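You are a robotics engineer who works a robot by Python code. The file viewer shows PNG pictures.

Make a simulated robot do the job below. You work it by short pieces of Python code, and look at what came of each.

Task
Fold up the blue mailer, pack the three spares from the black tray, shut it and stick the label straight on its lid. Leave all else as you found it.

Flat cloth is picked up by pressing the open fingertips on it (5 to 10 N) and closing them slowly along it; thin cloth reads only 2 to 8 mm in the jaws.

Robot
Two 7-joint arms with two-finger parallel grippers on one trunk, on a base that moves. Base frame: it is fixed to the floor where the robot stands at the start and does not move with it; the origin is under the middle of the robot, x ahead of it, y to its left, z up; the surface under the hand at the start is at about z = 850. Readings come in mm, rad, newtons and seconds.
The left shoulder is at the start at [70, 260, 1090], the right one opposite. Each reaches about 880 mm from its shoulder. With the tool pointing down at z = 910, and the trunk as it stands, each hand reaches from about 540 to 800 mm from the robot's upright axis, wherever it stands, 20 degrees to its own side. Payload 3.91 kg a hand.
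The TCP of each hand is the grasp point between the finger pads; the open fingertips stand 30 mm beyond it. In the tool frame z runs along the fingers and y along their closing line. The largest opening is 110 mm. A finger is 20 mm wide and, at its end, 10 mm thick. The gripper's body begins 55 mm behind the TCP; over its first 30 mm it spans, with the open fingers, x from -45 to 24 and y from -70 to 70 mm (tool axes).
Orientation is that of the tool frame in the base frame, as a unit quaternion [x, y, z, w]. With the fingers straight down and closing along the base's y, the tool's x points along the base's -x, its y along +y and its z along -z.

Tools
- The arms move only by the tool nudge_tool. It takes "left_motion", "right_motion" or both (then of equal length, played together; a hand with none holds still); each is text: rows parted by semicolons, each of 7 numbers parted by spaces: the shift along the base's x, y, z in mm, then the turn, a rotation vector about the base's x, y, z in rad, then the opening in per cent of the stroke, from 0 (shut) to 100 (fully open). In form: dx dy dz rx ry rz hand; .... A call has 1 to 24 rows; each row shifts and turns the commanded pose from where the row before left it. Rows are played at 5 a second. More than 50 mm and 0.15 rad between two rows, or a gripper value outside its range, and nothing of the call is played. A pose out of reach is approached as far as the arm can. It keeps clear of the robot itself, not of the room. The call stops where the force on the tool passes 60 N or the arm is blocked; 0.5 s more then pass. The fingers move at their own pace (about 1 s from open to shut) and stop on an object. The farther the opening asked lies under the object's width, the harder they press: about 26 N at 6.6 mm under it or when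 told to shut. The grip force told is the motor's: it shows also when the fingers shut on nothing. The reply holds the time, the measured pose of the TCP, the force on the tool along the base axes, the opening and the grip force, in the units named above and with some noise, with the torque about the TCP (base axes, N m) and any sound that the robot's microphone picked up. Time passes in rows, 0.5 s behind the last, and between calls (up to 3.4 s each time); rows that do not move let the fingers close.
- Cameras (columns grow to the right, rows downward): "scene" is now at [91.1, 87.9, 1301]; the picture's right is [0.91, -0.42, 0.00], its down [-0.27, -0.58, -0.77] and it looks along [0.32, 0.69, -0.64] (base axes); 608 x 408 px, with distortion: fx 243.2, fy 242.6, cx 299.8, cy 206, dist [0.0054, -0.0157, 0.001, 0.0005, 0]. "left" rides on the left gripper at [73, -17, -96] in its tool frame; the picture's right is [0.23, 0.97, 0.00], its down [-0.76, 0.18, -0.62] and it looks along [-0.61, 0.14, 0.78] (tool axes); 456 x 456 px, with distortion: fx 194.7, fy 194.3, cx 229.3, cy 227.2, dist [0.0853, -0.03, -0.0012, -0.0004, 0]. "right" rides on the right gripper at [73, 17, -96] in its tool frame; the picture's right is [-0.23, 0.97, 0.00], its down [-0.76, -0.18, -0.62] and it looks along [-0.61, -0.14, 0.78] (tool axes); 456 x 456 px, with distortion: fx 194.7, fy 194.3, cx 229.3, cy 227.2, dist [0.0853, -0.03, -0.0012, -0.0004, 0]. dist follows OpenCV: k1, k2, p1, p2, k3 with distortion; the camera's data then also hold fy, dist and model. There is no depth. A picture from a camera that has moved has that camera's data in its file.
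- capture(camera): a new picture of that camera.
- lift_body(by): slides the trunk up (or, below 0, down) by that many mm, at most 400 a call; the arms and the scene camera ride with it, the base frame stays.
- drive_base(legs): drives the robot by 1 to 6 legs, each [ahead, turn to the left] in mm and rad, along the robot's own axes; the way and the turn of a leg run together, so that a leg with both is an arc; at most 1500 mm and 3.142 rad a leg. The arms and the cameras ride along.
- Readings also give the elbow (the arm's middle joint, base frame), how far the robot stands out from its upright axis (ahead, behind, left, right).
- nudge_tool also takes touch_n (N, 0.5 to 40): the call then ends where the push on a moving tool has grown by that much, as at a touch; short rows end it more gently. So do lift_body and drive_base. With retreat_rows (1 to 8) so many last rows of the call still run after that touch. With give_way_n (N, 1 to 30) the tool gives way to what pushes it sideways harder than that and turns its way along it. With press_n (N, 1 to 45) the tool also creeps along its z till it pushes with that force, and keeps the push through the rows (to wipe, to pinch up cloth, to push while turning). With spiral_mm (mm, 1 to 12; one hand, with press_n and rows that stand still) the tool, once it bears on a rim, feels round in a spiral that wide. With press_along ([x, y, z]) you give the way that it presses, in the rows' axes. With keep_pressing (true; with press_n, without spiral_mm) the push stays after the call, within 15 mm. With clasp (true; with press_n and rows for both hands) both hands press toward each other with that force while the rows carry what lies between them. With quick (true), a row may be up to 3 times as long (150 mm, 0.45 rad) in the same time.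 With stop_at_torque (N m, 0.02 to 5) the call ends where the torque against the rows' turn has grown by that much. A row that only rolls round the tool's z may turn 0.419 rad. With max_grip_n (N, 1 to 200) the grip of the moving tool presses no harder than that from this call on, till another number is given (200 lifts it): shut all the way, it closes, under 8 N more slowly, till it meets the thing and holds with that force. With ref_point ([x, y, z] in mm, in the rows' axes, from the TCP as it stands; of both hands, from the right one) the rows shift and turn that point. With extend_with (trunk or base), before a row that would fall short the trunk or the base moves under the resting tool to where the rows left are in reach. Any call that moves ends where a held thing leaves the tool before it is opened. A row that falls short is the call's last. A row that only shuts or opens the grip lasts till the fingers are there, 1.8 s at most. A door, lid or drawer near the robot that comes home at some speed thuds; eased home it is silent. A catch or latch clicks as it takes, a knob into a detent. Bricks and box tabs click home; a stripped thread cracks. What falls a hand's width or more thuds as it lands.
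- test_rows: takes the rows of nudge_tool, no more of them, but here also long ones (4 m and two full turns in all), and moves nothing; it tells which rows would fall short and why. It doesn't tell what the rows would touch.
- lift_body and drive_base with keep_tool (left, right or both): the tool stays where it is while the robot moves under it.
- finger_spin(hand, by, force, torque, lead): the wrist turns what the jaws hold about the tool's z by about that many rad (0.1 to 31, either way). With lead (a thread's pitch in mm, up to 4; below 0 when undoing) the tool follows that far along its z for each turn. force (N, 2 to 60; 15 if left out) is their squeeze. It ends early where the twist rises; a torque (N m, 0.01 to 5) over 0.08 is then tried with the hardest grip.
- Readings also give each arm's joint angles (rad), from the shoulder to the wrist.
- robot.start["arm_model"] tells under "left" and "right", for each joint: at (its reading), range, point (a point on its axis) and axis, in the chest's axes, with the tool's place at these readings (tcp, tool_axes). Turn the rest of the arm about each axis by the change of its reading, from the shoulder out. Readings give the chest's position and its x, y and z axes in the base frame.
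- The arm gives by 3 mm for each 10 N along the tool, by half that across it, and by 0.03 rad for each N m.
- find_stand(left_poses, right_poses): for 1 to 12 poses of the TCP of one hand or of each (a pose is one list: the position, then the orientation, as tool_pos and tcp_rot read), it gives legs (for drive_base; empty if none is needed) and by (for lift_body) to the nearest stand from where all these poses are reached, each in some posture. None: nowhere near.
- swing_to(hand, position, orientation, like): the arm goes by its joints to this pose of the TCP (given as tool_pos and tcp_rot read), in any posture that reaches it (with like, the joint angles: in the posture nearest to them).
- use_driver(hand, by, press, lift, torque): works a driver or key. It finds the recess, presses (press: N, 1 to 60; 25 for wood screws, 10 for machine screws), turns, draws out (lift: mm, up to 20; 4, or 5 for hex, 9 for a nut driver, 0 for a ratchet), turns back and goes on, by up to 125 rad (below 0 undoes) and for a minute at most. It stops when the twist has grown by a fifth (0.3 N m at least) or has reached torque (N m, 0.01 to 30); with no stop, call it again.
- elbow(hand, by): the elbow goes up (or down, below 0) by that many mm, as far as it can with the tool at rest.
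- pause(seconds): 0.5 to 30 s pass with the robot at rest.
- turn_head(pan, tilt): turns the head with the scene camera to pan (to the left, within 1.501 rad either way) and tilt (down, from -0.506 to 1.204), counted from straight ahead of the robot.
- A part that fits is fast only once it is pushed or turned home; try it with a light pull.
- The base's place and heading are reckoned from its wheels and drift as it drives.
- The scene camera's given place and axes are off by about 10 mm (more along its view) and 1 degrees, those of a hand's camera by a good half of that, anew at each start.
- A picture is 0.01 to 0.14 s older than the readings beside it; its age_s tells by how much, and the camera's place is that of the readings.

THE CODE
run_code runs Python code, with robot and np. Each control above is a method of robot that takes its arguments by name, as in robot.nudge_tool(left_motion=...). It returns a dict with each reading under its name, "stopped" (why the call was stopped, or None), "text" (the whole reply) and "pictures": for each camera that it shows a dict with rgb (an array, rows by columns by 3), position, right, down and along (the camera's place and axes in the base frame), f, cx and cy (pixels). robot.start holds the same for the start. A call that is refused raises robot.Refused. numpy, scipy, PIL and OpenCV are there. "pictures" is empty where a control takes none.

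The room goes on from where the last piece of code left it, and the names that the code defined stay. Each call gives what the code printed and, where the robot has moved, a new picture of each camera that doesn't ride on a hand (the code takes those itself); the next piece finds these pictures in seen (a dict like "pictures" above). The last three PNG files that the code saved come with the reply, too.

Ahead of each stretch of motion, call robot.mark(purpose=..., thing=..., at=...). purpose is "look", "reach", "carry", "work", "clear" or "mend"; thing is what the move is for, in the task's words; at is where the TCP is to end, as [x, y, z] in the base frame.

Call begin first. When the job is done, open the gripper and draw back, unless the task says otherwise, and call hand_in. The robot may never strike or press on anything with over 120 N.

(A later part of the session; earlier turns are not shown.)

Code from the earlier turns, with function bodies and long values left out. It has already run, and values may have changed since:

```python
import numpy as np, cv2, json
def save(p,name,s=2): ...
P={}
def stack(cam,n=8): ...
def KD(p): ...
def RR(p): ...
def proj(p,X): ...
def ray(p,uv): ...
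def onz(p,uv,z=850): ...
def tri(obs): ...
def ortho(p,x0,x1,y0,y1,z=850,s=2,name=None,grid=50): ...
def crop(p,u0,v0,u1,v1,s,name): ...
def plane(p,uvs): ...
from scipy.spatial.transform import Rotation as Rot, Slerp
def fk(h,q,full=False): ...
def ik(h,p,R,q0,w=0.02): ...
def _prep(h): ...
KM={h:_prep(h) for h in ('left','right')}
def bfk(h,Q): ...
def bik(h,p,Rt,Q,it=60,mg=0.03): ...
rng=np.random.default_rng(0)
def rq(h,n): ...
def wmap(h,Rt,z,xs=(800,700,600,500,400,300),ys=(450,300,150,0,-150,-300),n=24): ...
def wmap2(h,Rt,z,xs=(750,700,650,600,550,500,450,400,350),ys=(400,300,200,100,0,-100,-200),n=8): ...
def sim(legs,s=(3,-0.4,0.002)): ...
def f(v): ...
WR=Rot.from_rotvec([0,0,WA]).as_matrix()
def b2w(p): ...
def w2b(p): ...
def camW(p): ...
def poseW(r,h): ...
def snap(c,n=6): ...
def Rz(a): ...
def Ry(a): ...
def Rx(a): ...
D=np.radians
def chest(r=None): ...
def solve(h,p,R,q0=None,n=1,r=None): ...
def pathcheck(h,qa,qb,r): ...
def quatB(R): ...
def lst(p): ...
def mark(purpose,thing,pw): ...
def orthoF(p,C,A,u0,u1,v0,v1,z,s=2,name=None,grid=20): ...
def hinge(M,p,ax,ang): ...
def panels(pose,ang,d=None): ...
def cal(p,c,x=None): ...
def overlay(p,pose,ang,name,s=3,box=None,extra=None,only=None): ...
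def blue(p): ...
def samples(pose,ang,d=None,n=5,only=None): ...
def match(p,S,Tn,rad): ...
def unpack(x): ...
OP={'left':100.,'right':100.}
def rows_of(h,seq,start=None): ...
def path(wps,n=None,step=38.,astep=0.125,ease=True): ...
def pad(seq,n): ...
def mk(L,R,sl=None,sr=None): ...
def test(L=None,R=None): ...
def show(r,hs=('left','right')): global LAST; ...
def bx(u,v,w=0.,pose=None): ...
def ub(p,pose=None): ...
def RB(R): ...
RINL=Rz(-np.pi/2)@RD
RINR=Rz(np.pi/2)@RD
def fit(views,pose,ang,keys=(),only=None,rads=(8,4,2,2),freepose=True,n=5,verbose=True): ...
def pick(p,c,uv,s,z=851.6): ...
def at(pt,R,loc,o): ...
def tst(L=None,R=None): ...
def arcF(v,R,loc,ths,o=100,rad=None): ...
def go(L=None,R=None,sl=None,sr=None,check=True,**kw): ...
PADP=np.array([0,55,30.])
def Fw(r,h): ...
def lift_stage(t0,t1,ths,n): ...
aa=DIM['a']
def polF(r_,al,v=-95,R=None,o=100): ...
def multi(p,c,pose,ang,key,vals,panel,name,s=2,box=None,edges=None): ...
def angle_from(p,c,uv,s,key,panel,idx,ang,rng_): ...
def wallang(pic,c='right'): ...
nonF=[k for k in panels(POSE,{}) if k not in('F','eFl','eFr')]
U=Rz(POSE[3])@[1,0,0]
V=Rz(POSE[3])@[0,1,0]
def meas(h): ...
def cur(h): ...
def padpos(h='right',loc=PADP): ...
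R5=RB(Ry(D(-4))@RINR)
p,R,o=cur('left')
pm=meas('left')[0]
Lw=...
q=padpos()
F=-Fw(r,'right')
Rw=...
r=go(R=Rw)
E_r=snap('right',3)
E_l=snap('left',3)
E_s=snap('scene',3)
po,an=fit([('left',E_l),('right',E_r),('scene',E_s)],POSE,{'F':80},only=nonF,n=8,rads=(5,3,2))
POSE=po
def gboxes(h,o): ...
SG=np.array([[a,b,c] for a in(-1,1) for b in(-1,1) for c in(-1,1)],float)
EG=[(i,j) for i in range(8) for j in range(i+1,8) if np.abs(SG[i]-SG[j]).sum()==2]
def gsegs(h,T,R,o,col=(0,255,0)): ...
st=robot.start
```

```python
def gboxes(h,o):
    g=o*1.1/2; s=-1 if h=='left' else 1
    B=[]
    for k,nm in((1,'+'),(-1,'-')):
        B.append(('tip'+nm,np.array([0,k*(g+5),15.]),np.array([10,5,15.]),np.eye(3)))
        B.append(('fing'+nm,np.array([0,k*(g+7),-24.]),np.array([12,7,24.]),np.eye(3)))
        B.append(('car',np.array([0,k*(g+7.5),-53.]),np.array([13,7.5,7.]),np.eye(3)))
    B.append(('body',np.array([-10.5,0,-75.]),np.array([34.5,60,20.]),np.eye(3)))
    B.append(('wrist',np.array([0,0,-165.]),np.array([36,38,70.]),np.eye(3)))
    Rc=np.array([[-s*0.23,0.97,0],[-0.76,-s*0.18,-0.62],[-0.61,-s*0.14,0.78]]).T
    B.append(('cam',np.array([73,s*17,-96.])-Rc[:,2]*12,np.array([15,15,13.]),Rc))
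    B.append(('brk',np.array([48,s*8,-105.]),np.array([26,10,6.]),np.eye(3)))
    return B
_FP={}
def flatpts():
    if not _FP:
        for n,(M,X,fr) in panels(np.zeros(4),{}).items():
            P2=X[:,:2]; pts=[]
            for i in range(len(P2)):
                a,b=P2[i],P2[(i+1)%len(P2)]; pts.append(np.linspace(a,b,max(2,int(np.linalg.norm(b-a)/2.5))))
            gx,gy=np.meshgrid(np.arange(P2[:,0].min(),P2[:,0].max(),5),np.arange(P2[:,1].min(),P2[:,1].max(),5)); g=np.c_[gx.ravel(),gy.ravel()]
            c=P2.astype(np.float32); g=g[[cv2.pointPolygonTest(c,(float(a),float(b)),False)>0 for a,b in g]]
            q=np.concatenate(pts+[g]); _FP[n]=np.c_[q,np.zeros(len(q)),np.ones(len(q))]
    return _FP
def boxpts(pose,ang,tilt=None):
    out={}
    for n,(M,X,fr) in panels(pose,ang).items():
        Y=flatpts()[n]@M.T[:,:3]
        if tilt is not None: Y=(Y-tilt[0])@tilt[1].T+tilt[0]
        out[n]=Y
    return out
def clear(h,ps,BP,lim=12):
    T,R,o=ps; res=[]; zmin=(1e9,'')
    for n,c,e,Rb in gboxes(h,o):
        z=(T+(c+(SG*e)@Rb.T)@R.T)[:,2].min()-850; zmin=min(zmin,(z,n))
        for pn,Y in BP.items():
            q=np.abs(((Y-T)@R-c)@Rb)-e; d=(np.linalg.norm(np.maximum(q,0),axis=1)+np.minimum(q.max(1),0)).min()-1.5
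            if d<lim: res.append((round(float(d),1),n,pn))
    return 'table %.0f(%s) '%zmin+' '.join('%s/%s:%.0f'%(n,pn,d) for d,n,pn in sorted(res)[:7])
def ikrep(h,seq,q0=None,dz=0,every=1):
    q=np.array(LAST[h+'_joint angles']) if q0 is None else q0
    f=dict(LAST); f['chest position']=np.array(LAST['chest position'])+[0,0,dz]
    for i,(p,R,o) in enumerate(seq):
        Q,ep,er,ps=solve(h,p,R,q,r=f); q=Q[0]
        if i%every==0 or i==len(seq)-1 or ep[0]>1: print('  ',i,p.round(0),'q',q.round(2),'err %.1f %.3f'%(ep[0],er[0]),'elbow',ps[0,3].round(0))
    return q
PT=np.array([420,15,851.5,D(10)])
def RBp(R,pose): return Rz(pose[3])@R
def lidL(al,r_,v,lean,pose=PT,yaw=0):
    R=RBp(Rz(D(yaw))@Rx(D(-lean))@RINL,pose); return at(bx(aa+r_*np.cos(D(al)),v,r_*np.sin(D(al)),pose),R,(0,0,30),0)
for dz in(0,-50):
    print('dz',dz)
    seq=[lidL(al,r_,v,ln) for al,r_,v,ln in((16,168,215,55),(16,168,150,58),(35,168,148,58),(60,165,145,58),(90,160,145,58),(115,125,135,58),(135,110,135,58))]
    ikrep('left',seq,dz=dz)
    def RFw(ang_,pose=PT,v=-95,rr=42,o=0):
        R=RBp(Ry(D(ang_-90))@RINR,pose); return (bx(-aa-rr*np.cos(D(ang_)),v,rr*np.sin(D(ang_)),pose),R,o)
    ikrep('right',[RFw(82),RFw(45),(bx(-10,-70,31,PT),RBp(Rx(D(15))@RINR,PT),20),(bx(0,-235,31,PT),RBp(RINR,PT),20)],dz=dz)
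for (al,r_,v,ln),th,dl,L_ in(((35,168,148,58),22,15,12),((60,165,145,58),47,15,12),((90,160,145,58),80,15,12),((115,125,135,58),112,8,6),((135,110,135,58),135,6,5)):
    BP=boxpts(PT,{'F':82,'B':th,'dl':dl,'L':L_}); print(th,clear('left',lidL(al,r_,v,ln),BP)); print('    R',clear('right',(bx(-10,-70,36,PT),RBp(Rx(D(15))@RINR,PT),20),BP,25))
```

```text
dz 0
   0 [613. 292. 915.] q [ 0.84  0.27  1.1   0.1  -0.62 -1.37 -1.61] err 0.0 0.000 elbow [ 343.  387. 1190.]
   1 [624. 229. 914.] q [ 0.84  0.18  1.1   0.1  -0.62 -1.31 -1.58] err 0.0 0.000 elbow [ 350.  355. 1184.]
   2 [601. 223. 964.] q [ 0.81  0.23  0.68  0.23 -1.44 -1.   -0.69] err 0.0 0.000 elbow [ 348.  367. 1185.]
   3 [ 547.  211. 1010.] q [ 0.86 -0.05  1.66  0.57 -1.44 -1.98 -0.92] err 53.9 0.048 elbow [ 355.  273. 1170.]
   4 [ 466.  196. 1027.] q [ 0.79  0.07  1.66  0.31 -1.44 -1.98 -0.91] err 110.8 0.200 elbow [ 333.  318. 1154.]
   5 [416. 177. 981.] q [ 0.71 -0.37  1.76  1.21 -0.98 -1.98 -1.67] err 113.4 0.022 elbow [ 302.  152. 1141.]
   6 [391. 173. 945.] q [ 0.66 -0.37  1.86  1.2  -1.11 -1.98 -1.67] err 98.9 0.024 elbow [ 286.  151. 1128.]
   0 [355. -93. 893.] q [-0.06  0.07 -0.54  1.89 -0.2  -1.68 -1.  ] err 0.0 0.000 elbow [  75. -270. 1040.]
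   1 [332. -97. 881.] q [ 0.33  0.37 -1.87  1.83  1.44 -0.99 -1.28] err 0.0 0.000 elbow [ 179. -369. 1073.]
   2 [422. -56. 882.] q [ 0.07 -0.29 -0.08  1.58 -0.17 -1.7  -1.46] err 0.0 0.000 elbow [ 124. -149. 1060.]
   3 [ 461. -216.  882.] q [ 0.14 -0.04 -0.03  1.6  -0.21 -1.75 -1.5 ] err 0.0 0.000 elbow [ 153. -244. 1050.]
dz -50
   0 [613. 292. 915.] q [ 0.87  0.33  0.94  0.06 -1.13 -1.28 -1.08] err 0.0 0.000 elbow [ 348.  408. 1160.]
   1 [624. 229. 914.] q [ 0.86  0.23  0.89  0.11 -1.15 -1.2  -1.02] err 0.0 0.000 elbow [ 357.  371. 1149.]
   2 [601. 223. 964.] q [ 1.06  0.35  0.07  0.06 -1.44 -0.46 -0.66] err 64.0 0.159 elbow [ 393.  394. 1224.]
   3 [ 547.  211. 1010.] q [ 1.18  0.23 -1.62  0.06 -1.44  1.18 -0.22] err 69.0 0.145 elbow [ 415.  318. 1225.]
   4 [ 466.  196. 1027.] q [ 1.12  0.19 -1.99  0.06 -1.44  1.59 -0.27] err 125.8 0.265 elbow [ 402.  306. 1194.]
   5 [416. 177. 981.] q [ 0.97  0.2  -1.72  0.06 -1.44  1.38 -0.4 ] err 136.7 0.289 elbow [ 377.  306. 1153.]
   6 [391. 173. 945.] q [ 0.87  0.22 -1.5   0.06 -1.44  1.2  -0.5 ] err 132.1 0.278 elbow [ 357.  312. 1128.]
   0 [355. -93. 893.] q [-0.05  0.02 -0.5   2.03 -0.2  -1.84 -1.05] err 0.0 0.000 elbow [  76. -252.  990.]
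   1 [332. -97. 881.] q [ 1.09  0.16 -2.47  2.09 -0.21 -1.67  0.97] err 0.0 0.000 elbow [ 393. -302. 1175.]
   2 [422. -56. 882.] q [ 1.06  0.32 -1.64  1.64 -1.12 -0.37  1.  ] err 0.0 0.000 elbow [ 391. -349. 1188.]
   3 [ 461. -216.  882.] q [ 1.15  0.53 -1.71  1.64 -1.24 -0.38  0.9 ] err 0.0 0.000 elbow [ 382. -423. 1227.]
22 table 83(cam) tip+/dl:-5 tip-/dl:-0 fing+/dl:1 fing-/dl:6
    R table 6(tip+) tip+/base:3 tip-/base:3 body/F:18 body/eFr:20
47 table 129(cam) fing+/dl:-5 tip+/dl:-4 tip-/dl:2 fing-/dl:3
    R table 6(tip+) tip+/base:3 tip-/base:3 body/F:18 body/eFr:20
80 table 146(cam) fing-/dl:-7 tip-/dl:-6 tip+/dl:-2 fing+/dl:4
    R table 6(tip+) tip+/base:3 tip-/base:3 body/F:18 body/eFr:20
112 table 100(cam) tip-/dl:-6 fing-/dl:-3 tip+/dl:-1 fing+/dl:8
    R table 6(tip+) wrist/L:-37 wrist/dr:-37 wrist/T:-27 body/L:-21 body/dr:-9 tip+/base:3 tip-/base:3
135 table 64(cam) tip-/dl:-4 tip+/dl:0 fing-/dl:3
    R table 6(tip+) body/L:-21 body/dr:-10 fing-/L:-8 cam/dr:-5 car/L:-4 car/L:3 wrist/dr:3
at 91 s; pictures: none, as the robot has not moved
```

```python
def ikset(h,p,R,dz=0,n=50):
    c,Rc=chest(); c=c+[0,0,dz]
    lo=np.array([-.4,-.37,-2.0,.3,-1.4,-1.97,-2.9]); hi=np.array([1.6,1.2,1.2,2.3,1.4,0.6,2.9])
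    Q,ep,er,ps=bik(h,Rc.T@(np.array(p,float)-c),Rc.T@R,lo+rng.random((n,7))*(hi-lo),it=45)
    ok=(ep<1)&(er<.01)&(Q[:,0]<1.7)&(Q[:,1]<1.4)&(np.abs(Q[:,2])<2.2)
    Q=Q[ok]; rg=KM[h]['rg']; mg=np.minimum(Q-rg[:,0],rg[:,1]-Q); mg[:,3]-=.15
    return Q,mg.min(1),(ps[ok]@Rc.T+c)
def chain(h,seq,dz=0,q0=None,verbose=True,n=50):
    S=[ikset(h,p,R,dz,n) for p,R,o in seq]
    if any(len(s[0])==0 for s in S):
        if verbose: print('  unreachable',[i for i,s in enumerate(S) if len(s[0])==0])
        return None
    cost=lambda s: 3*np.maximum(0,.35-s[1])**2/.1+.1*s[0][:,4]**2
    c=cost(S[0])+(0 if q0 is None else ((S[0][0]-q0)**2).sum(1)*.3); bp=[]
    for a,b in zip(S,S[1:]):
        M=c[:,None]+((a[0][:,None]-b[0][None])**2).sum(2); bp.append(M.argmin(0)); c=M.min(0)+cost(b)
    i=int(c.argmin()); idx=[i]
    for b in bp[::-1]: i=int(b[i]); idx.append(i)
    idx=idx[::-1]
    if verbose:
        for (p,R,o),s,i in zip(seq,S,idx): print('  ',p.round(0),'q',s[0][i].round(2),'mg %.2f'%s[1][i],'elbow',s[2][i,3].round(0))
    return c.min(),min(s[1][i] for s,i in zip(S,idx))
for PT_,lean,yaw in ((np.array([420,15,851.5,D(10)]),58,0),(np.array([440,15,851.5,D(15)]),55,0),(np.array([460,15,851.5,D(20)]),55,0),(np.array([450,15,851.5,D(0)]),55,20)):
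    print(PT_,lean,yaw)
    seq=[lidL(al,r_,v,lean,PT_,yaw) for al,r_,v in((16,168,215),(16,168,150),(35,168,148),(60,165,145),(90,160,145),(115,125,135),(135,110,135))]
    print(chain('left',seq))
```

```text
[420.     15.    851.5     0.175] 58 0
   [613. 293. 914.] q [ 0.98  0.48 -1.93  0.47 -0.03  1.12  0.92] mg 0.28 elbow [ 353.  410. 1218.]
   [624. 229. 914.] q [ 1.01  0.43 -1.92  0.58 -0.05  0.98  0.94] mg 0.39 elbow [ 365.  392. 1222.]
   [601. 223. 964.] q [ 1.13  0.63 -1.92  1.04 -0.12  0.74  0.93] mg 0.64 elbow [ 356.  460. 1272.]
   [ 547.  211. 1010.] q [ 1.18  0.81 -1.87  1.45 -0.19  0.5   0.92] mg 0.69 elbow [ 325.  515. 1304.]
   [ 466.  196. 1027.] q [ 1.12  0.96 -1.82  1.79 -0.22  0.28  0.88] mg 0.57 elbow [ 282.  554. 1307.]
   [416. 177. 981.] q [ 0.99  0.94 -1.87  1.83 -0.1   0.18  0.8 ] mg 0.53 elbow [ 270.  548. 1276.]
   [391. 173. 945.] q [ 0.94  0.9  -1.97  1.79  0.01  0.18  0.75] mg 0.57 elbow [ 270.  539. 1259.]
(np.float64(1.0645826900899107), np.float64(0.28201549883355925))
[440.     15.    851.5     0.262] 55 0
   [608. 308. 915.] q [ 1.03  0.6  -1.96  0.71  0.    0.91  0.98] mg 0.52 elbow [ 344.  450. 1239.]
   [625. 245. 915.] q [ 1.03  0.52 -1.87  0.73 -0.14  0.81  0.91] mg 0.55 elbow [ 358.  422. 1235.]
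   [602. 237. 965.] q [ 1.1   0.69 -1.79  1.12 -0.26  0.6   0.88] mg 0.77 elbow [ 343.  478. 1272.]
   [ 550.  220. 1012.] q [ 1.21  0.84 -1.9   1.51 -0.19  0.39  0.98] mg 0.67 elbow [ 320.  523. 1313.]
   [ 470.  199. 1029.] q [ 1.27  0.94 -2.06  1.85 -0.07  0.16  1.  ] mg 0.51 elbow [ 298.  551. 1334.]
   [422. 175. 982.] q [ 1.13  0.9  -2.1   1.88  0.05  0.05  0.91] mg 0.47 elbow [ 293.  541. 1298.]
   [398. 169. 946.] q [ 1.02  0.87 -2.09  1.84  0.11  0.03  0.84] mg 0.47 elbow [ 286.  533. 1269.]
(np.float64(0.8756613488471698), np.float64(0.46733817745740946))
[460.     15.    851.5     0.349] 55 0
   [602. 322. 915.] q [ 1.02  0.67 -1.96  0.82  0.06  0.8   1.04] mg 0.60 elbow [ 330.  473. 1245.]
   [624. 261. 915.] q [ 1.03  0.57 -1.93  0.82 -0.    0.72  1.04] mg 0.64 elbow [ 349.  441. 1240.]
   [602. 251. 965.] q [ 1.14  0.72 -1.93  1.18 -0.07  0.53  1.04] mg 0.63 elbow [ 339.  490. 1283.]
   [ 552.  229. 1012.] q [ 1.08  0.89 -1.68  1.55 -0.29  0.3   0.95] mg 0.82 elbow [ 298.  535. 1292.]
   [ 474.  201. 1029.] q [ 1.06  0.99 -1.74  1.88 -0.21  0.07  0.97] mg 0.49 elbow [ 268.  561. 1301.]
   [428. 173. 982.] q [ 0.95  0.94 -1.83  1.9  -0.06 -0.03  0.88] mg 0.46 elbow [ 265.  549. 1270.]
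   [405. 165. 946.] q [ 0.84  0.91 -1.82  1.86 -0.   -0.05  0.81] mg 0.50 elbow [ 255.  540. 1243.]
(np.float64(0.849738595750515), np.float64(0.4595373449990544))
[450.   15.  851.5   0. ] 55 20
  unreachable [0]
None
at 91 s; pictures: none, as the robot has not moved
```

```python
def RFw(ang_,pose,v=-95,rr=42,o=0):
    R=RBp(Ry(D(ang_-90))@RINR,pose); return (bx(-aa-rr*np.cos(D(ang_)),v,rr*np.sin(D(ang_)),pose),R,o)
def rolled(ps,pose,deg,v0):
    c=bx(0,v0,-1.5,pose); Rr=Rz(pose[3])@Rx(D(deg))@Rz(-pose[3]); return (c+Rr@(ps[0]-c),Rr@ps[1],ps[2])
PT=np.array([455,15,851.5,D(15)])
g0=RFw(82,POSE,o=30); g1=RFw(82,POSE,o=0)
Rw1=path([cur('right'),g0],n=4)+[g1]*2
g2=rolled(RFw(82,PT),PT,12,-281)
Rw2=path([g1,g2],n=12)
Lpre=lidL(12,172,198,52,PT)
pl,Rl,_=cur('left')
mid=(np.array([620,215,950.]),RBp(Rx(D(-38))@RINL,np.r_[0,0,0,D(8)]),0)
Lw=path([cur('left'),mid,Lpre],n=12)
print(tst(R=Rw1))
seq=[lidL(al,r_,v,52,PT) for al,r_,v in((12,172,170),(12,172,150),(20,170,150),(28,168,150),(38,168,150),(50,168,150),(62,165,150),(75,165,150),(88,165,150),(100,160,150),(112,150,150))]
print(tst(L=Lw+seq)); print(tst(L=pad(Lw,18),R=Rw1+Rw2))
print(chain('right',[g1,Rw2[5],g2]))
```

```text
every row is in reach
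every row is in reach
every row is in reach
   [517.  -9. 893.] q [ 1.1  -0.04 -1.73  1.04 -1.14 -0.46  1.09] mg 0.33 elbow [ 402. -213. 1243.]
   [458. -61. 913.] q [ 1.12  0.23 -1.78  1.55 -1.07 -0.5   1.11] mg 0.40 elbow [ 405. -318. 1251.]
   [ 403. -111.  931.] q [ 1.14  0.46 -1.84  1.86 -0.94 -0.52  0.98] mg 0.50 elbow [ 386. -400. 1263.]
(np.float64(0.8766036453907351), np.float64(0.3309868874448434))
at 91 s; pictures: scene
```

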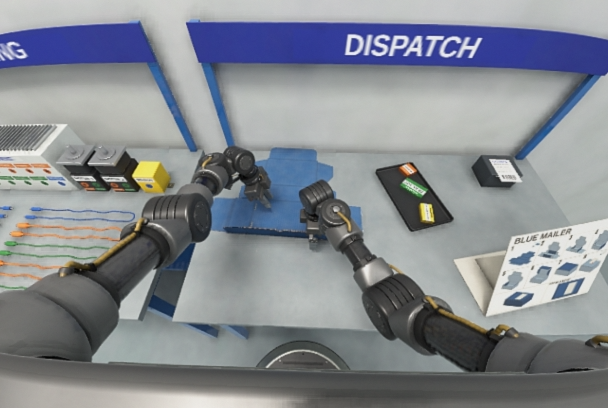

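```python
def state(pose,roll,droop):
    BP=boxpts(pose,{'F':82}); c=bx(0,-281,-1.5,pose); Rr=Rz(pose[3])@Rx(D(roll))@Rz(-pose[3]); cf=bx(-aa,0,0,pose); Rd=Rz(pose[3])@Ry(D(droop))@Rz(-pose[3]); out={}
    for n,Y in BP.items():
        if n not in('F','eFl','eFr'): Y=(Y-cf)@Rd.T+cf
        out[n]=(Y-c)@Rr.T+c
    return out
ss=np.array([.04,.14,.28,.43,.58,.72,.84,.93,.98,1,1,1,1,1]); ro=np.array([0,0,0,0,0,0,.5,1.5,3.5,6,8.5,10.5,11.6,12])
Rw2=[rolled(RFw(82,POSE+(PT-POSE)*s_),POSE+(PT-POSE)*s_,r_,-281) for s_,r_ in zip(ss,ro)]
Lw=path([cur('left'),(np.array([640,190,945.]),RBp(Rx(D(-30))@RINL,np.r_[0,0,0,D(3)]),0),(np.array([625,290,935.]),RBp(Rx(D(-46))@RINL,np.r_[0,0,0,D(11)]),0),Lpre],n=14)
Lfull=pad(Lw,20); Rfull=Rw1+Rw2
for i in range(0,20,2):
    k=max(0,i-6); s_,r_=(ss[k],ro[k]) if i>=6 else (0,0)
    print(i,clear('left',Lfull[i],state(POSE+(PT-POSE)*s_,r_,r_*.5),20))
print(tst(L=Lfull,R=Rfull))
```

```text
0 table 44(tip-) 
2 table 59(tip-) 
4 table 64(tip-) 
6 table 63(tip-) 
8 table 61(tip-) 
10 table 57(tip-) 
12 table 35(tip-) 
14 table 29(tip+) 
16 table 29(tip+) tip+/dl:15 tip-/dl:15
18 table 29(tip+) 
every row is in reach
at 91 s; pictures: scene
```

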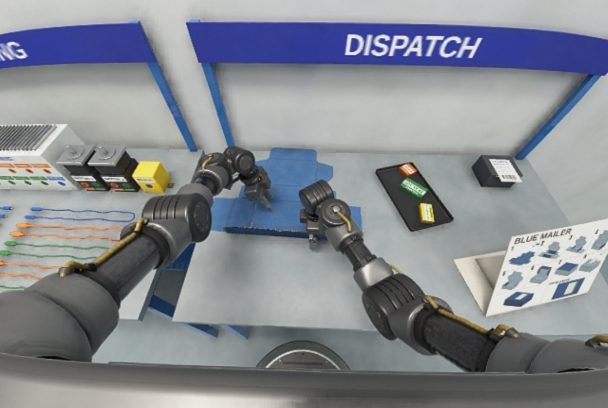

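```python
mark('reach','blue mailer front wall',g1[0])
r=go(Lfull[:6],Rfull[:6])
assert r['right_opening']<6 and r['right_finger_force']>10
mark('carry','blue mailer',Rfull[-1][0])
r=go(Lfull[6:],Rfull[6:],sr=Rfull[5])
print(b2w(r['left_elbow']),b2w(r['right_elbow']))
F_l=snap('left',3); F_r=snap('right',3); F_s=snap('scene',3)
def segs_state(pose,ang,roll,droop,v0=-281,col=(255,60,0)):
    c=bx(0,v0,-1.5,pose); Rr=Rz(pose[3])@Rx(D(roll))@Rz(-pose[3]); cf=bx(-aa,0,0,pose); Rd=Rz(pose[3])@Ry(D(droop))@Rz(-pose[3]); out=[]
    for n,(M,X,fr) in panels(pose,ang).items():
        if n not in('F','eFl','eFr'): X=(X-cf)@Rd.T+cf
        X=(X-c)@Rr.T+c; out+=[(X[i],X[(i+1)%len(X)],col) for i in range(len(X))]
    return out
ex=segs_state(PT,{'F':82},12,7)
overlay(cal(F_l,'left'),None,None,'left.png',2,extra=ex); overlay(cal(F_s,'scene'),None,None,'scene.png',5,(180,150,420,320),extra=ex); overlay(cal(F_r,'right'),None,None,'right.png',2,extra=ex)
```

```text
t 92.4 stopped: None chest z 1419.6
  L [637.3 213.1 944.2] z [ 0.049 -0.553 -0.832] y [0.996 0.087 0.002] F [-0.3  0.2 -0.3] M [-0.04  0.01  0.04] op 0.0 20.7 q [ 0.84  0.1   0.48  0.45 -1.12 -1.27 -0.78]
  R [515.9  -9.2 893.8] z [ 0.14  -0.004 -0.99 ] y [-0.989  0.054 -0.14 ] F [ 0.3 -0.5 -1. ] M [-0.1  -0.03  0.01] op 2.7 26.1 q [ 0.38 -0.16 -0.57  1.25 -0.06 -1.55 -0.86]
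  >> left joints allow a turn about the tool's z of: [2.269, -6.109]
  >> right joints allow a turn about the tool's z of: [0.0, -4.538]
t 98.1 stopped: None chest z 1419.0
  L [635.9 291.  906.7] z [ 0.201 -0.76  -0.617] y [ 0.967  0.257 -0.001] F [ 0.5 -0.1 -0.2] M [-0.01 -0.02 -0.01] op 0.0 20.4 q [ 0.84  0.22  1.08  0.17 -0.48 -1.32 -1.66]
  R [ 403.1 -110.4  930.1] z [ 0.076  0.23  -0.97 ] y [-0.965 -0.229 -0.13 ] F [-0.6 -0.2 -0.3] M [-0.18 -0.08 -0.01] op 2.7 26.6 q [ 0.95  0.48 -1.54  1.84 -1.15 -0.59  0.9 ]
  >> left joints allow a turn about the tool's z of: [1.222, -4.712]
  >> right joints allow a turn about the tool's z of: [2.094, -4.189]
[ 351.101  369.731 1188.6  ] [ 354.024 -408.493 1216.3  ]
at 98 s; pictures: scene, left.png, scene.png, right.png
```

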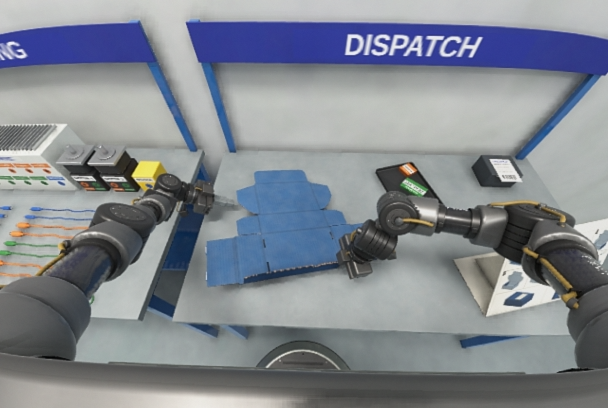

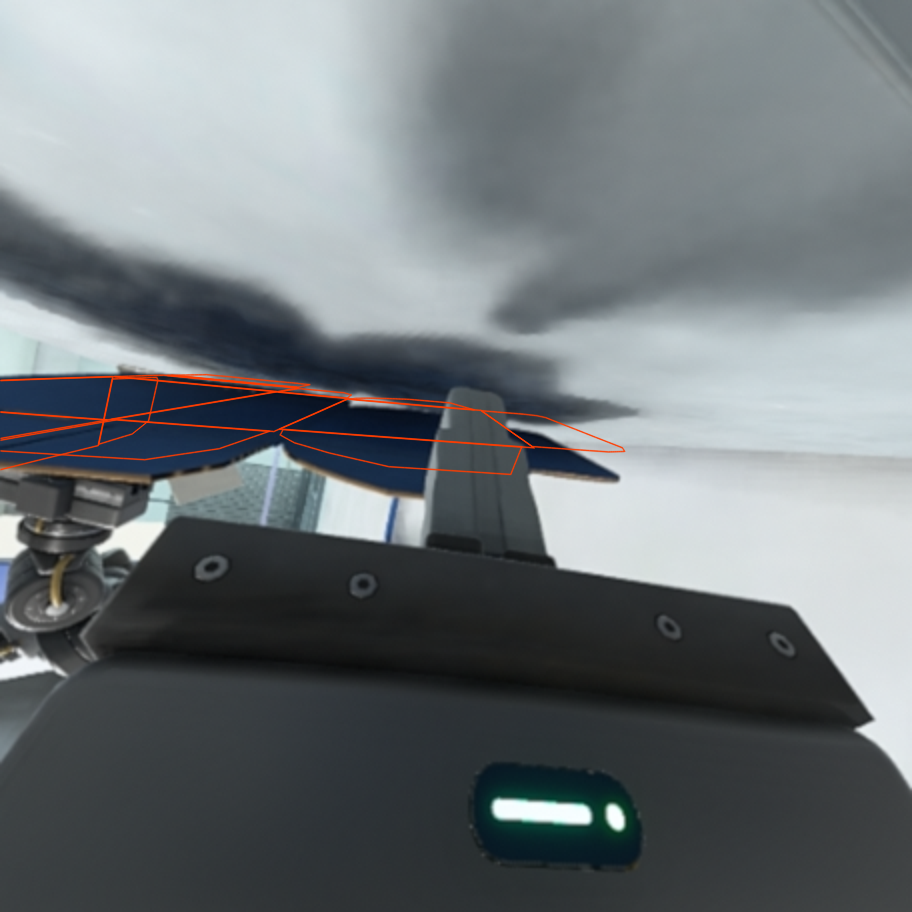

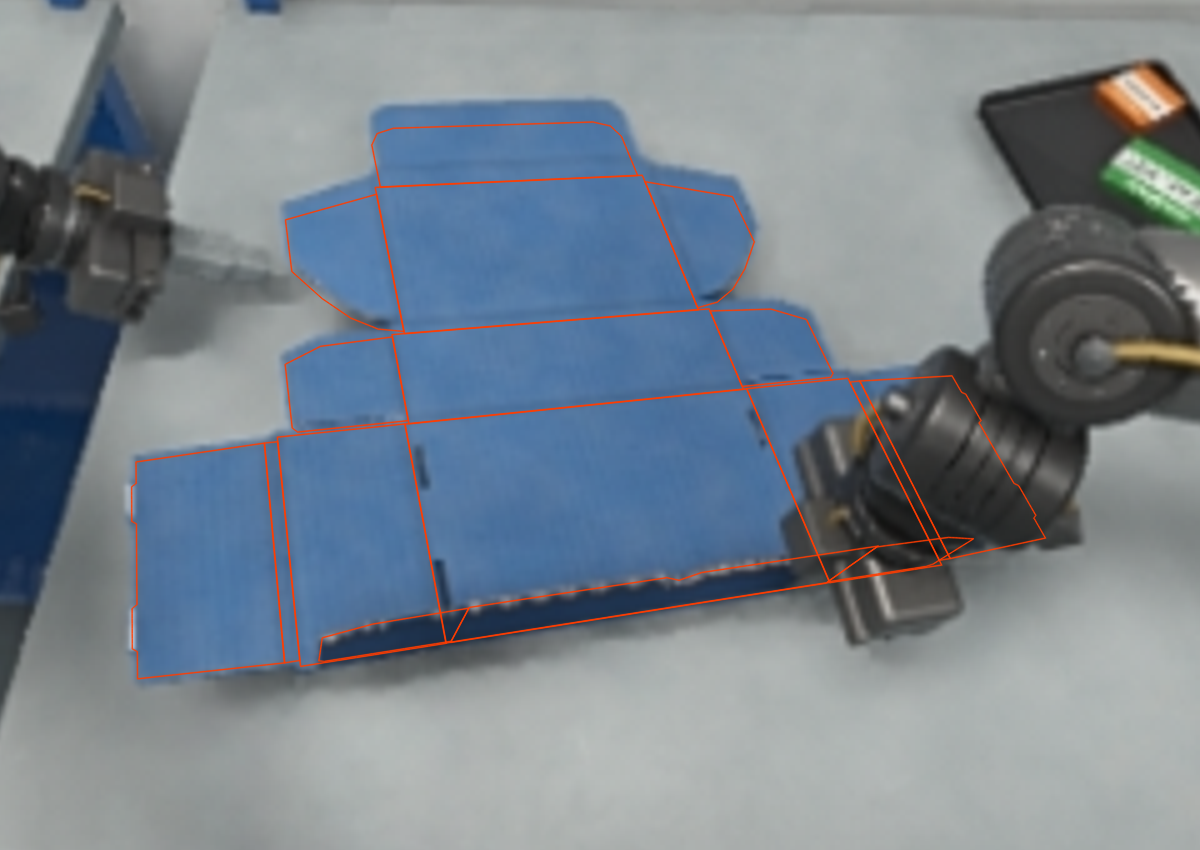

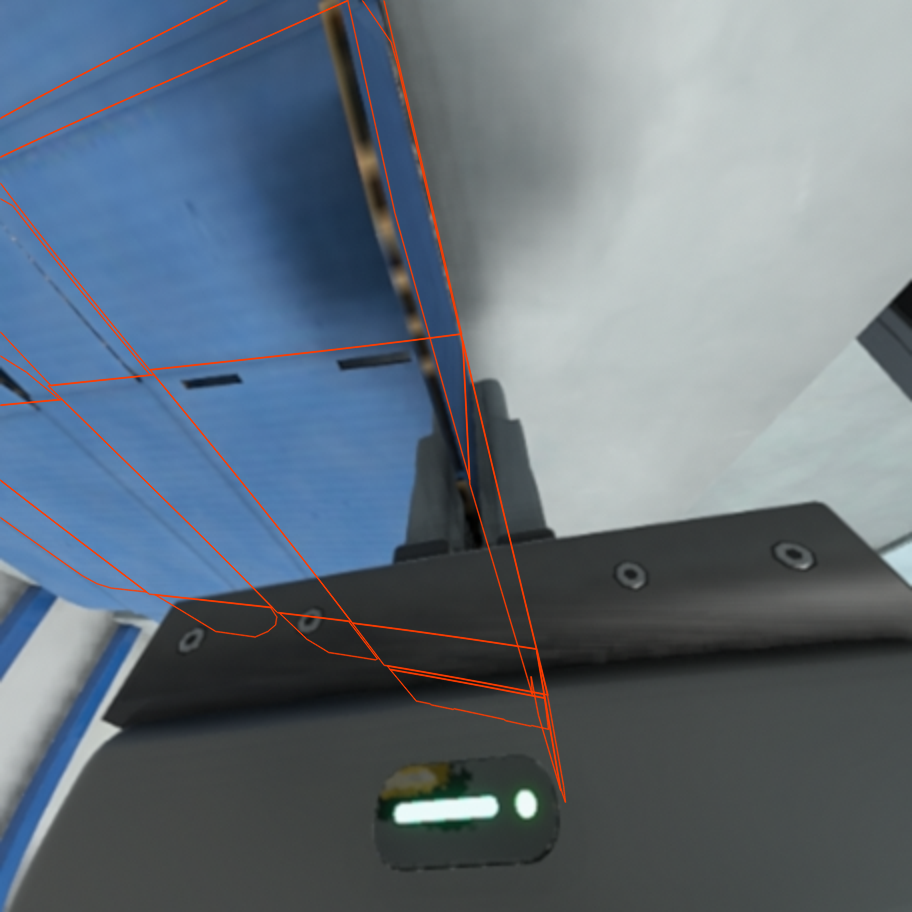

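```python
Lin=path([cur('left'),lidL(9,172,165,52,PT),lidL(8,172,138,52,PT)],n=5)
Rdn=[Rfull[-1]]*3+[rolled(RFw(82,PT),PT,r_,-281) for r_ in(11,9,6.5,4,2,.8,.3)]
mark('reach','blue mailer lid',Lin[-1][0])
r=go(Lin,Rdn,sr=Rfull[-1])
F_l=snap('left',2); F_s=snap('scene',3)
RHd=RBp(Ry(D(2.5))@RINR,PT); FAR=np.array([0,-60,30.])
g=RFw(82,PT,rr=44,o=25)
Rop=[g,(g[0]+[0,0,5],g[1],60)]+path([(g[0]+[0,0,5],g[1],60),at(bx(-8,-62,24,PT),RHd,FAR,100),at(bx(-5,-52,18,PT),RHd,FAR,100),at(bx(-5,-50,2.5,PT),RHd,FAR,100)],n=8)
print(tst(R=Rop))
ex=segs_state(PT,{'F':72},0,-10)
overlay(cal(F_l,'left'),None,None,'left.png',2,extra=ex); overlay(cal(F_s,'scene'),None,None,'scene.png',5,(180,150,420,320),extra=ex)
```

```text
t 100.5 stopped: None chest z 1419.0
  L [650.7 236.5 893.7] z [ 0.198 -0.762 -0.616] y [ 0.967  0.254 -0.003] F [-0.5  1.3 -0.5] M [-0.05 -0.03 -0.02] op 0.0 20.7 q [ 0.89  0.1   1.16  0.18  0.   -1.27 -2.07]
  R [400.5 -99.1 893.4] z [ 0.13   0.047 -0.99 ] y [-0.96  -0.244 -0.138] F [ 1.9 -1.2 -0.6] M [ 0.15 -0.03 -0.46] op 2.7 26.4 q [ 0.97  0.31 -1.68  1.7  -1.24 -0.72  1.04]
  >> left joints allow a turn about the tool's z of: [1.047, -5.236]
  >> right joints allow a turn about the tool's z of: [2.094, -4.363]
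every row is in reach
at 100 s; pictures: scene, left.png, scene.png
```

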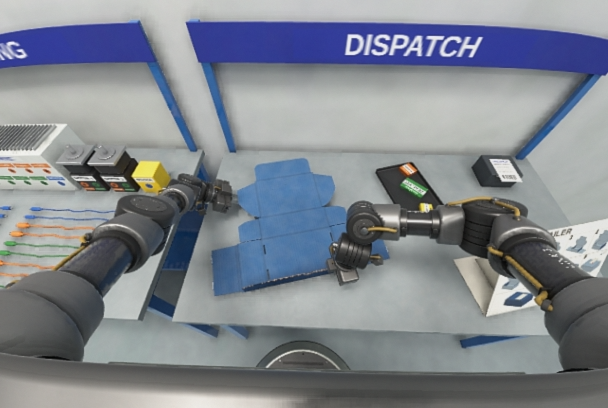

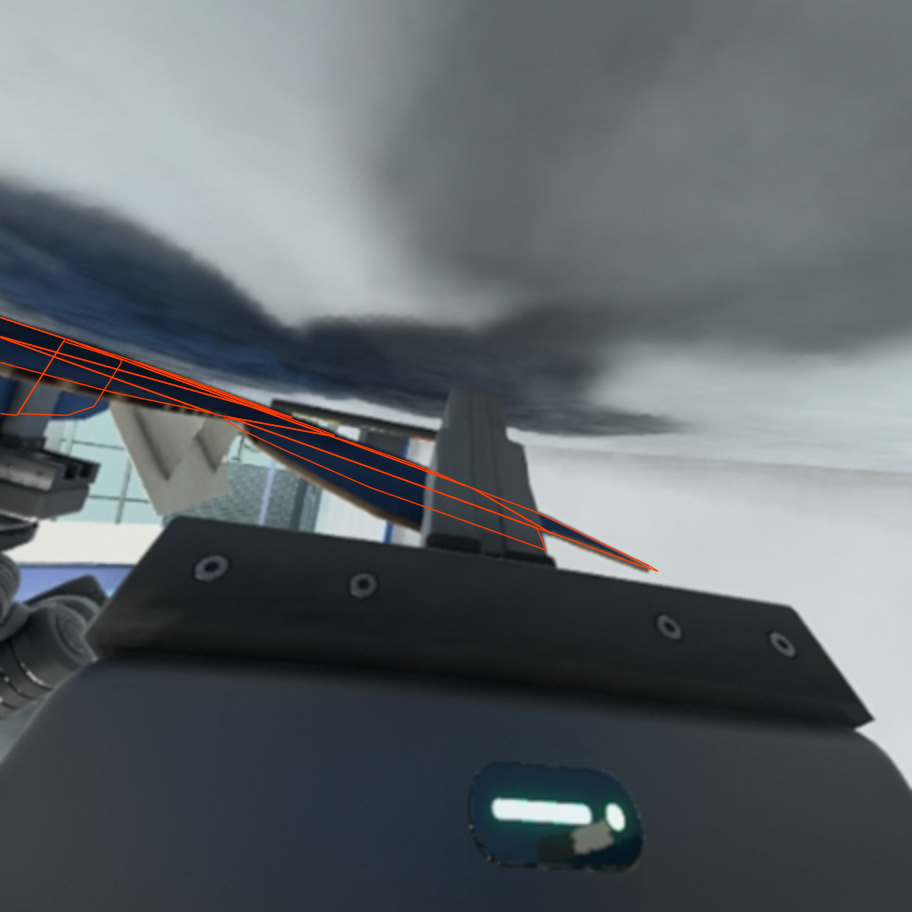

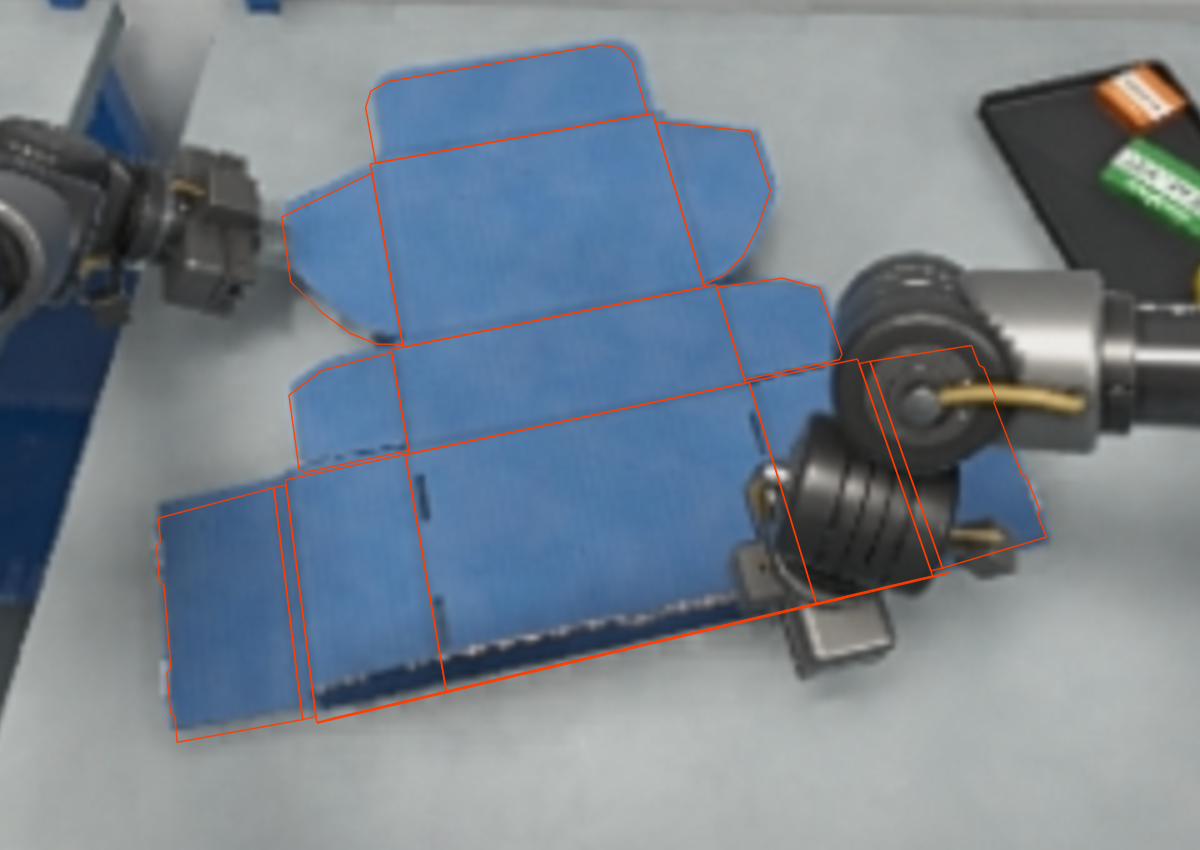

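```python
mark('reach','blue mailer base',Rop[-1][0])
r=go(R=Rop)
r=go(R=[cur('right')]*3,press_n=20,press_along=[0,0,-1],keep_pressing=True)
F_l=snap('left',2); F_s=snap('scene',4); F_r=snap('right',3)
flat=['Il','Ir']
po,an=fit([('scene',F_s),('right',F_r)],PT,{'F':75,'B':15,'L':8,'dl':10},keys=['B','L','dl'],only=['Il','Ir','T','dr','dl','eBl','eBr'],rads=(8,5,3,2),n=8)
overlay(cal(F_l,'left'),po,an,'left.png',2); overlay(cal(F_s,'scene'),po,an,'scene.png',5,(180,150,420,320)); overlay(cal(F_r,'right'),po,an,'right.png',2)
```

```text
t 102.8 stopped: None chest z 1419.2
  L [650.  235.6 893.2] z [ 0.198 -0.762 -0.616] y [ 0.967  0.254 -0.003] F [-0.2 -0.3 -0.9] M [-0.02  0.02 -0.01] op 0.0 20.0 q [ 0.89  0.1   1.16  0.18 -0.   -1.27 -2.08]
  R [405.  -48.9 889.3] z [-0.033 -0.009 -0.999] y [-0.968 -0.249  0.034] F [ 0.2 -1.   5.2] M [ 0.07 -0.3  -0.09] op 109.9 0.1 q [ 1.12  0.09 -1.88  1.47 -1.19 -0.39  1.12]
  >> right joints allow a turn about the tool's z of: [1.92, -4.363]
t 104.0 stopped: None chest z 1419.4
  L [651.1 237.5 893.2] z [ 0.201 -0.76  -0.618] y [0.967 0.255 0.   ] F [ 1.8  0.2 -1.9] M [ 0.02 -0.02 -0.05] op 0.0 20.6 q [ 0.89  0.1   1.16  0.18  0.   -1.27 -2.07]
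  R [405.4 -49.4 883.6] z [-0.017 -0.005 -1.   ] y [-0.969 -0.248  0.018] F [-0.8 -4.3 14. ] M [ 0.08 -0.76 -0.17] op 109.8 0.1 q [ 1.11  0.09 -1.88  1.46 -1.17 -0.4   1.11]
  >> right joints allow a turn about the tool's z of: [2.094, -4.363]
fit [130, 3] rms 0.19 [457.3  13.9 851.5] yaw 13.51 {'B': 11.9, 'L': 4.9, 'dl': 15.9}
at 104 s; pictures: scene, left.png, scene.png, right.png
```

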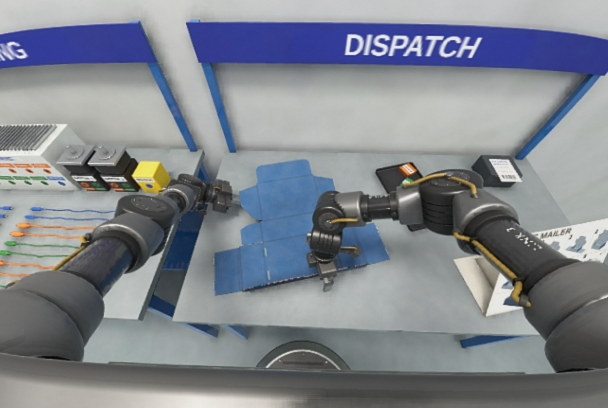

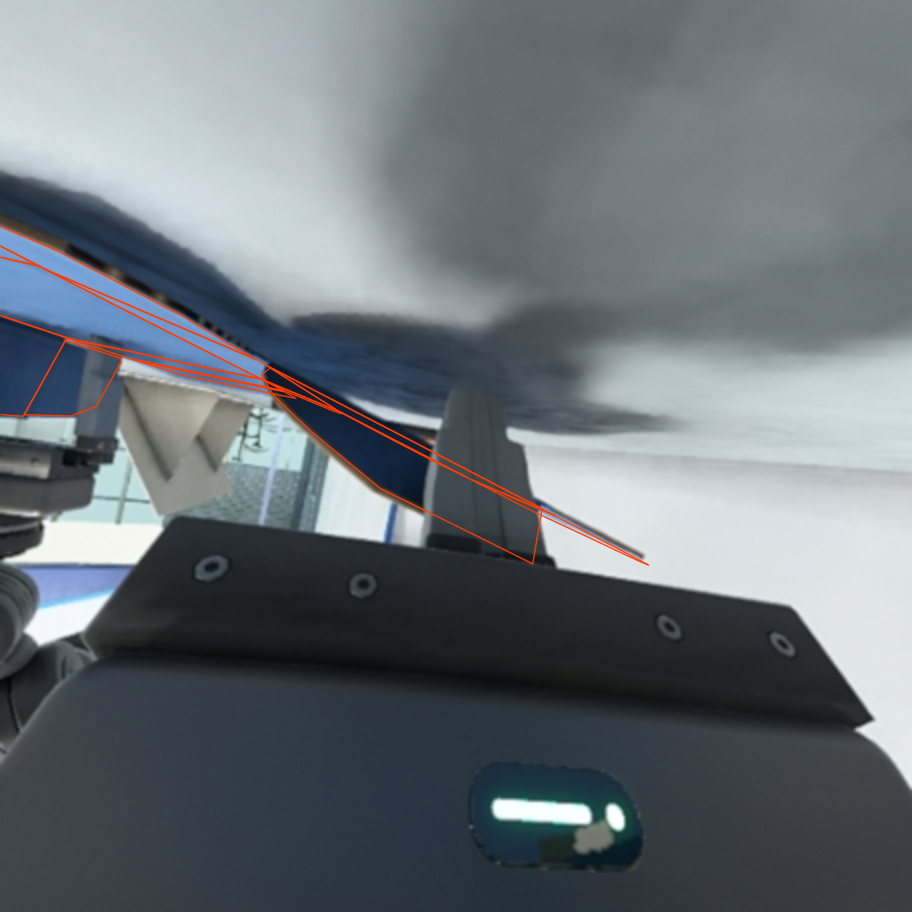

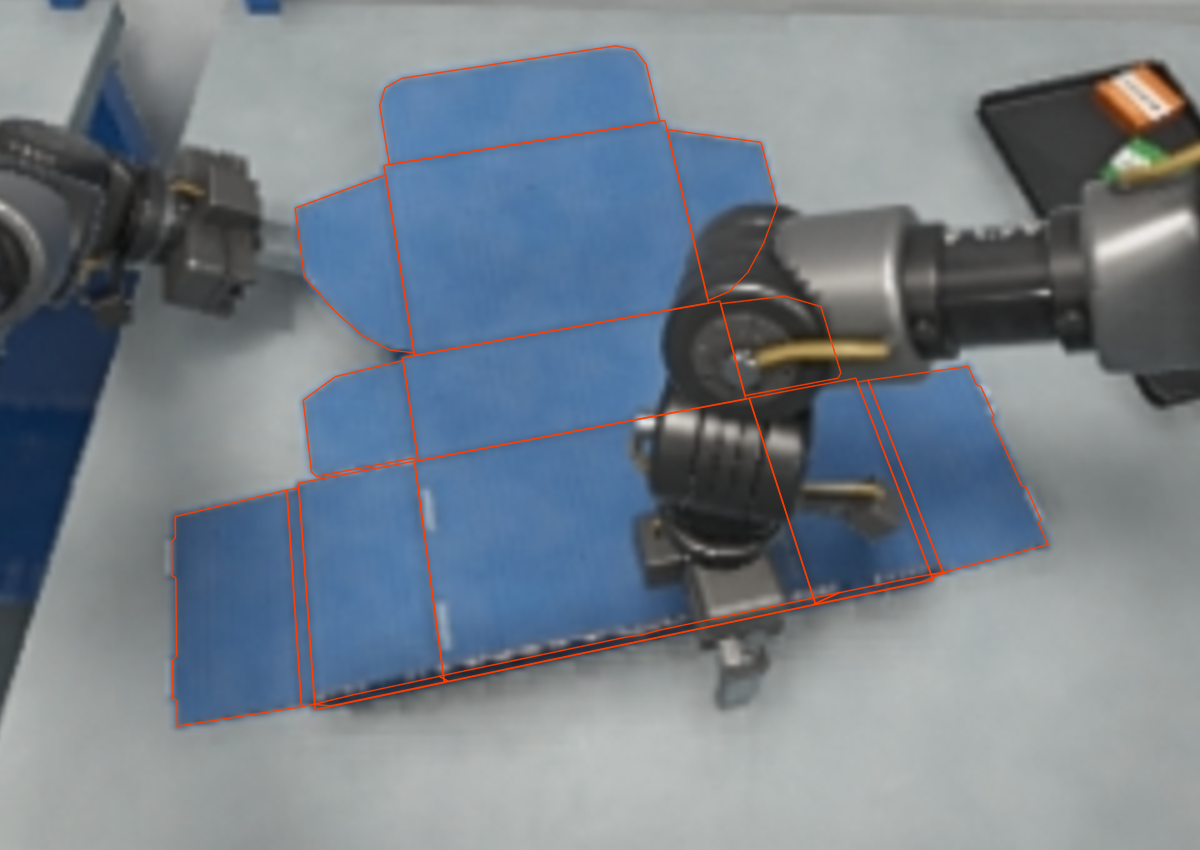

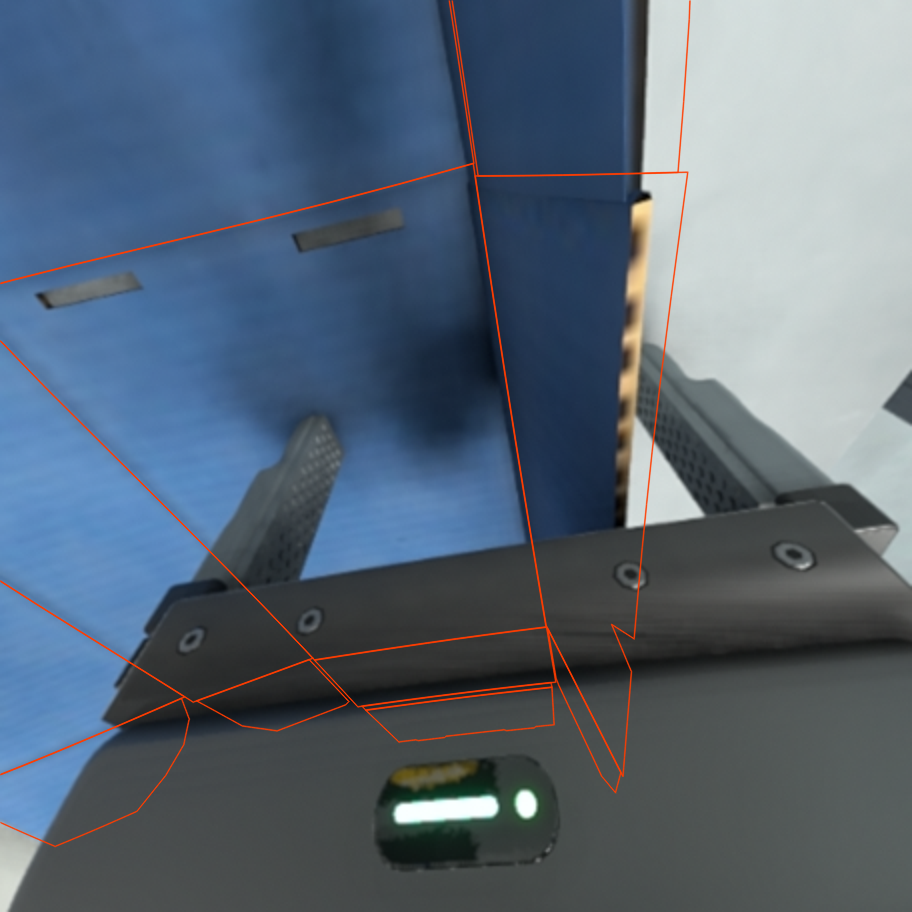

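```python
POSE=po.copy(); U=Rz(POSE[3])@[1,0,0]; V=Rz(POSE[3])@[0,1,0]
def lid2(al,r_,v,lean): return lidL(al,r_,v,lean,POSE,0)
print(ub(meas('left')[0]+meas('left')[1]@[0,0,30]))
up=[lid2(*a) for a in((11,171,136,57),(15,171,131,62),(20,170,128,66),(27,168,126,67),(35,167,126,67),(44,166,127,66),(53,165,129,65),(62,164,131,63),(71,163,133,61),(80,162,135,60),(88,161,136,60),(94,160,136,60),(97,160,136,60))]
for i,th in((2,18),(4,33),(6,50),(8,68),(12,92)):
    BP=boxpts(POSE,{'F':80,'B':th,'dl':16,'L':9}); print(th,clear('left',up[i],BP),'| R',clear('right',meas('right'),BP,25))
print(tst(L=up))
mark('work','blue mailer back wall',up[-1][0])
r=go(L=up)
F_l=snap('left',2); F_s=snap('scene',4); F_r=snap('right',3)
po,an=fit([('scene',F_s),('right',F_r)],POSE,{'F':80,'B':92,'L':9,'dl':8},keys=['B','L','dl'],only=['Il','Ir','T','dr','dl','eBl','eBr'],rads=(8,5,3,2),n=8)
overlay(cal(F_l,'left'),po,an,'left.png',2); overlay(cal(F_s,'scene'),po,an,'scene.png',5,(180,150,420,320)); overlay(cal(F_r,'right'),po,an,'right.png',2)
```

```text
[241.114 148.617  23.167]
18 table 21(cam) fing-/dl:-7 fing+/dl:-2 tip-/dl:-2 tip+/dl:1 | R table 2(tip-) tip-/base:-0 body/F:11
33 table 56(cam) fing-/dl:-6 tip-/dl:-2 fing+/dl:1 tip+/dl:3 | R table 2(tip-) tip-/base:-0 body/F:11
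50 table 97(cam) fing-/dl:-5 tip-/dl:-3 tip+/dl:4 fing+/dl:4 | R table 2(tip-) tip-/base:-0 body/F:11
68 table 131(cam) fing-/dl:-2 tip-/dl:-1 tip+/dl:7 fing+/dl:11 | R table 2(tip-) tip-/base:-0 body/F:11
92 table 139(cam) tip-/dl:-3 fing-/dl:2 tip+/dl:5 | R table 2(tip-) tip-/base:-0 body/F:11
left hand would fall short: row 1, 7, 8, 9, 10, 11, 12, 13 (row 1: the arm is stretched; short by 13.0 mm and 0.087 rad; another posture of the arm reaches the last pose; with extend_with the robot looks for a place from which the rows are in reach)
Traceback (most recent call last):
  File "code49", line 10, in <module>
    r=go(L=up)
  File "code24", line 5, in go
    if 'fall short' in t: raise RuntimeError('not moved: '+t)
                          ^^^^^^^^^^^^^^^^^^^^^^^^^^^^^^^^^^^
RuntimeError: not moved: left hand would fall short: row 1, 7, 8, 9, 10, 11, 12, 13 (row 1: the arm is stretched; short by 13.0 mm and 0.087 rad; another posture of the arm reaches the last pose; with extend_with the robot looks for a place from which the rows are in reach)
at 104 s; pictures: scene
```

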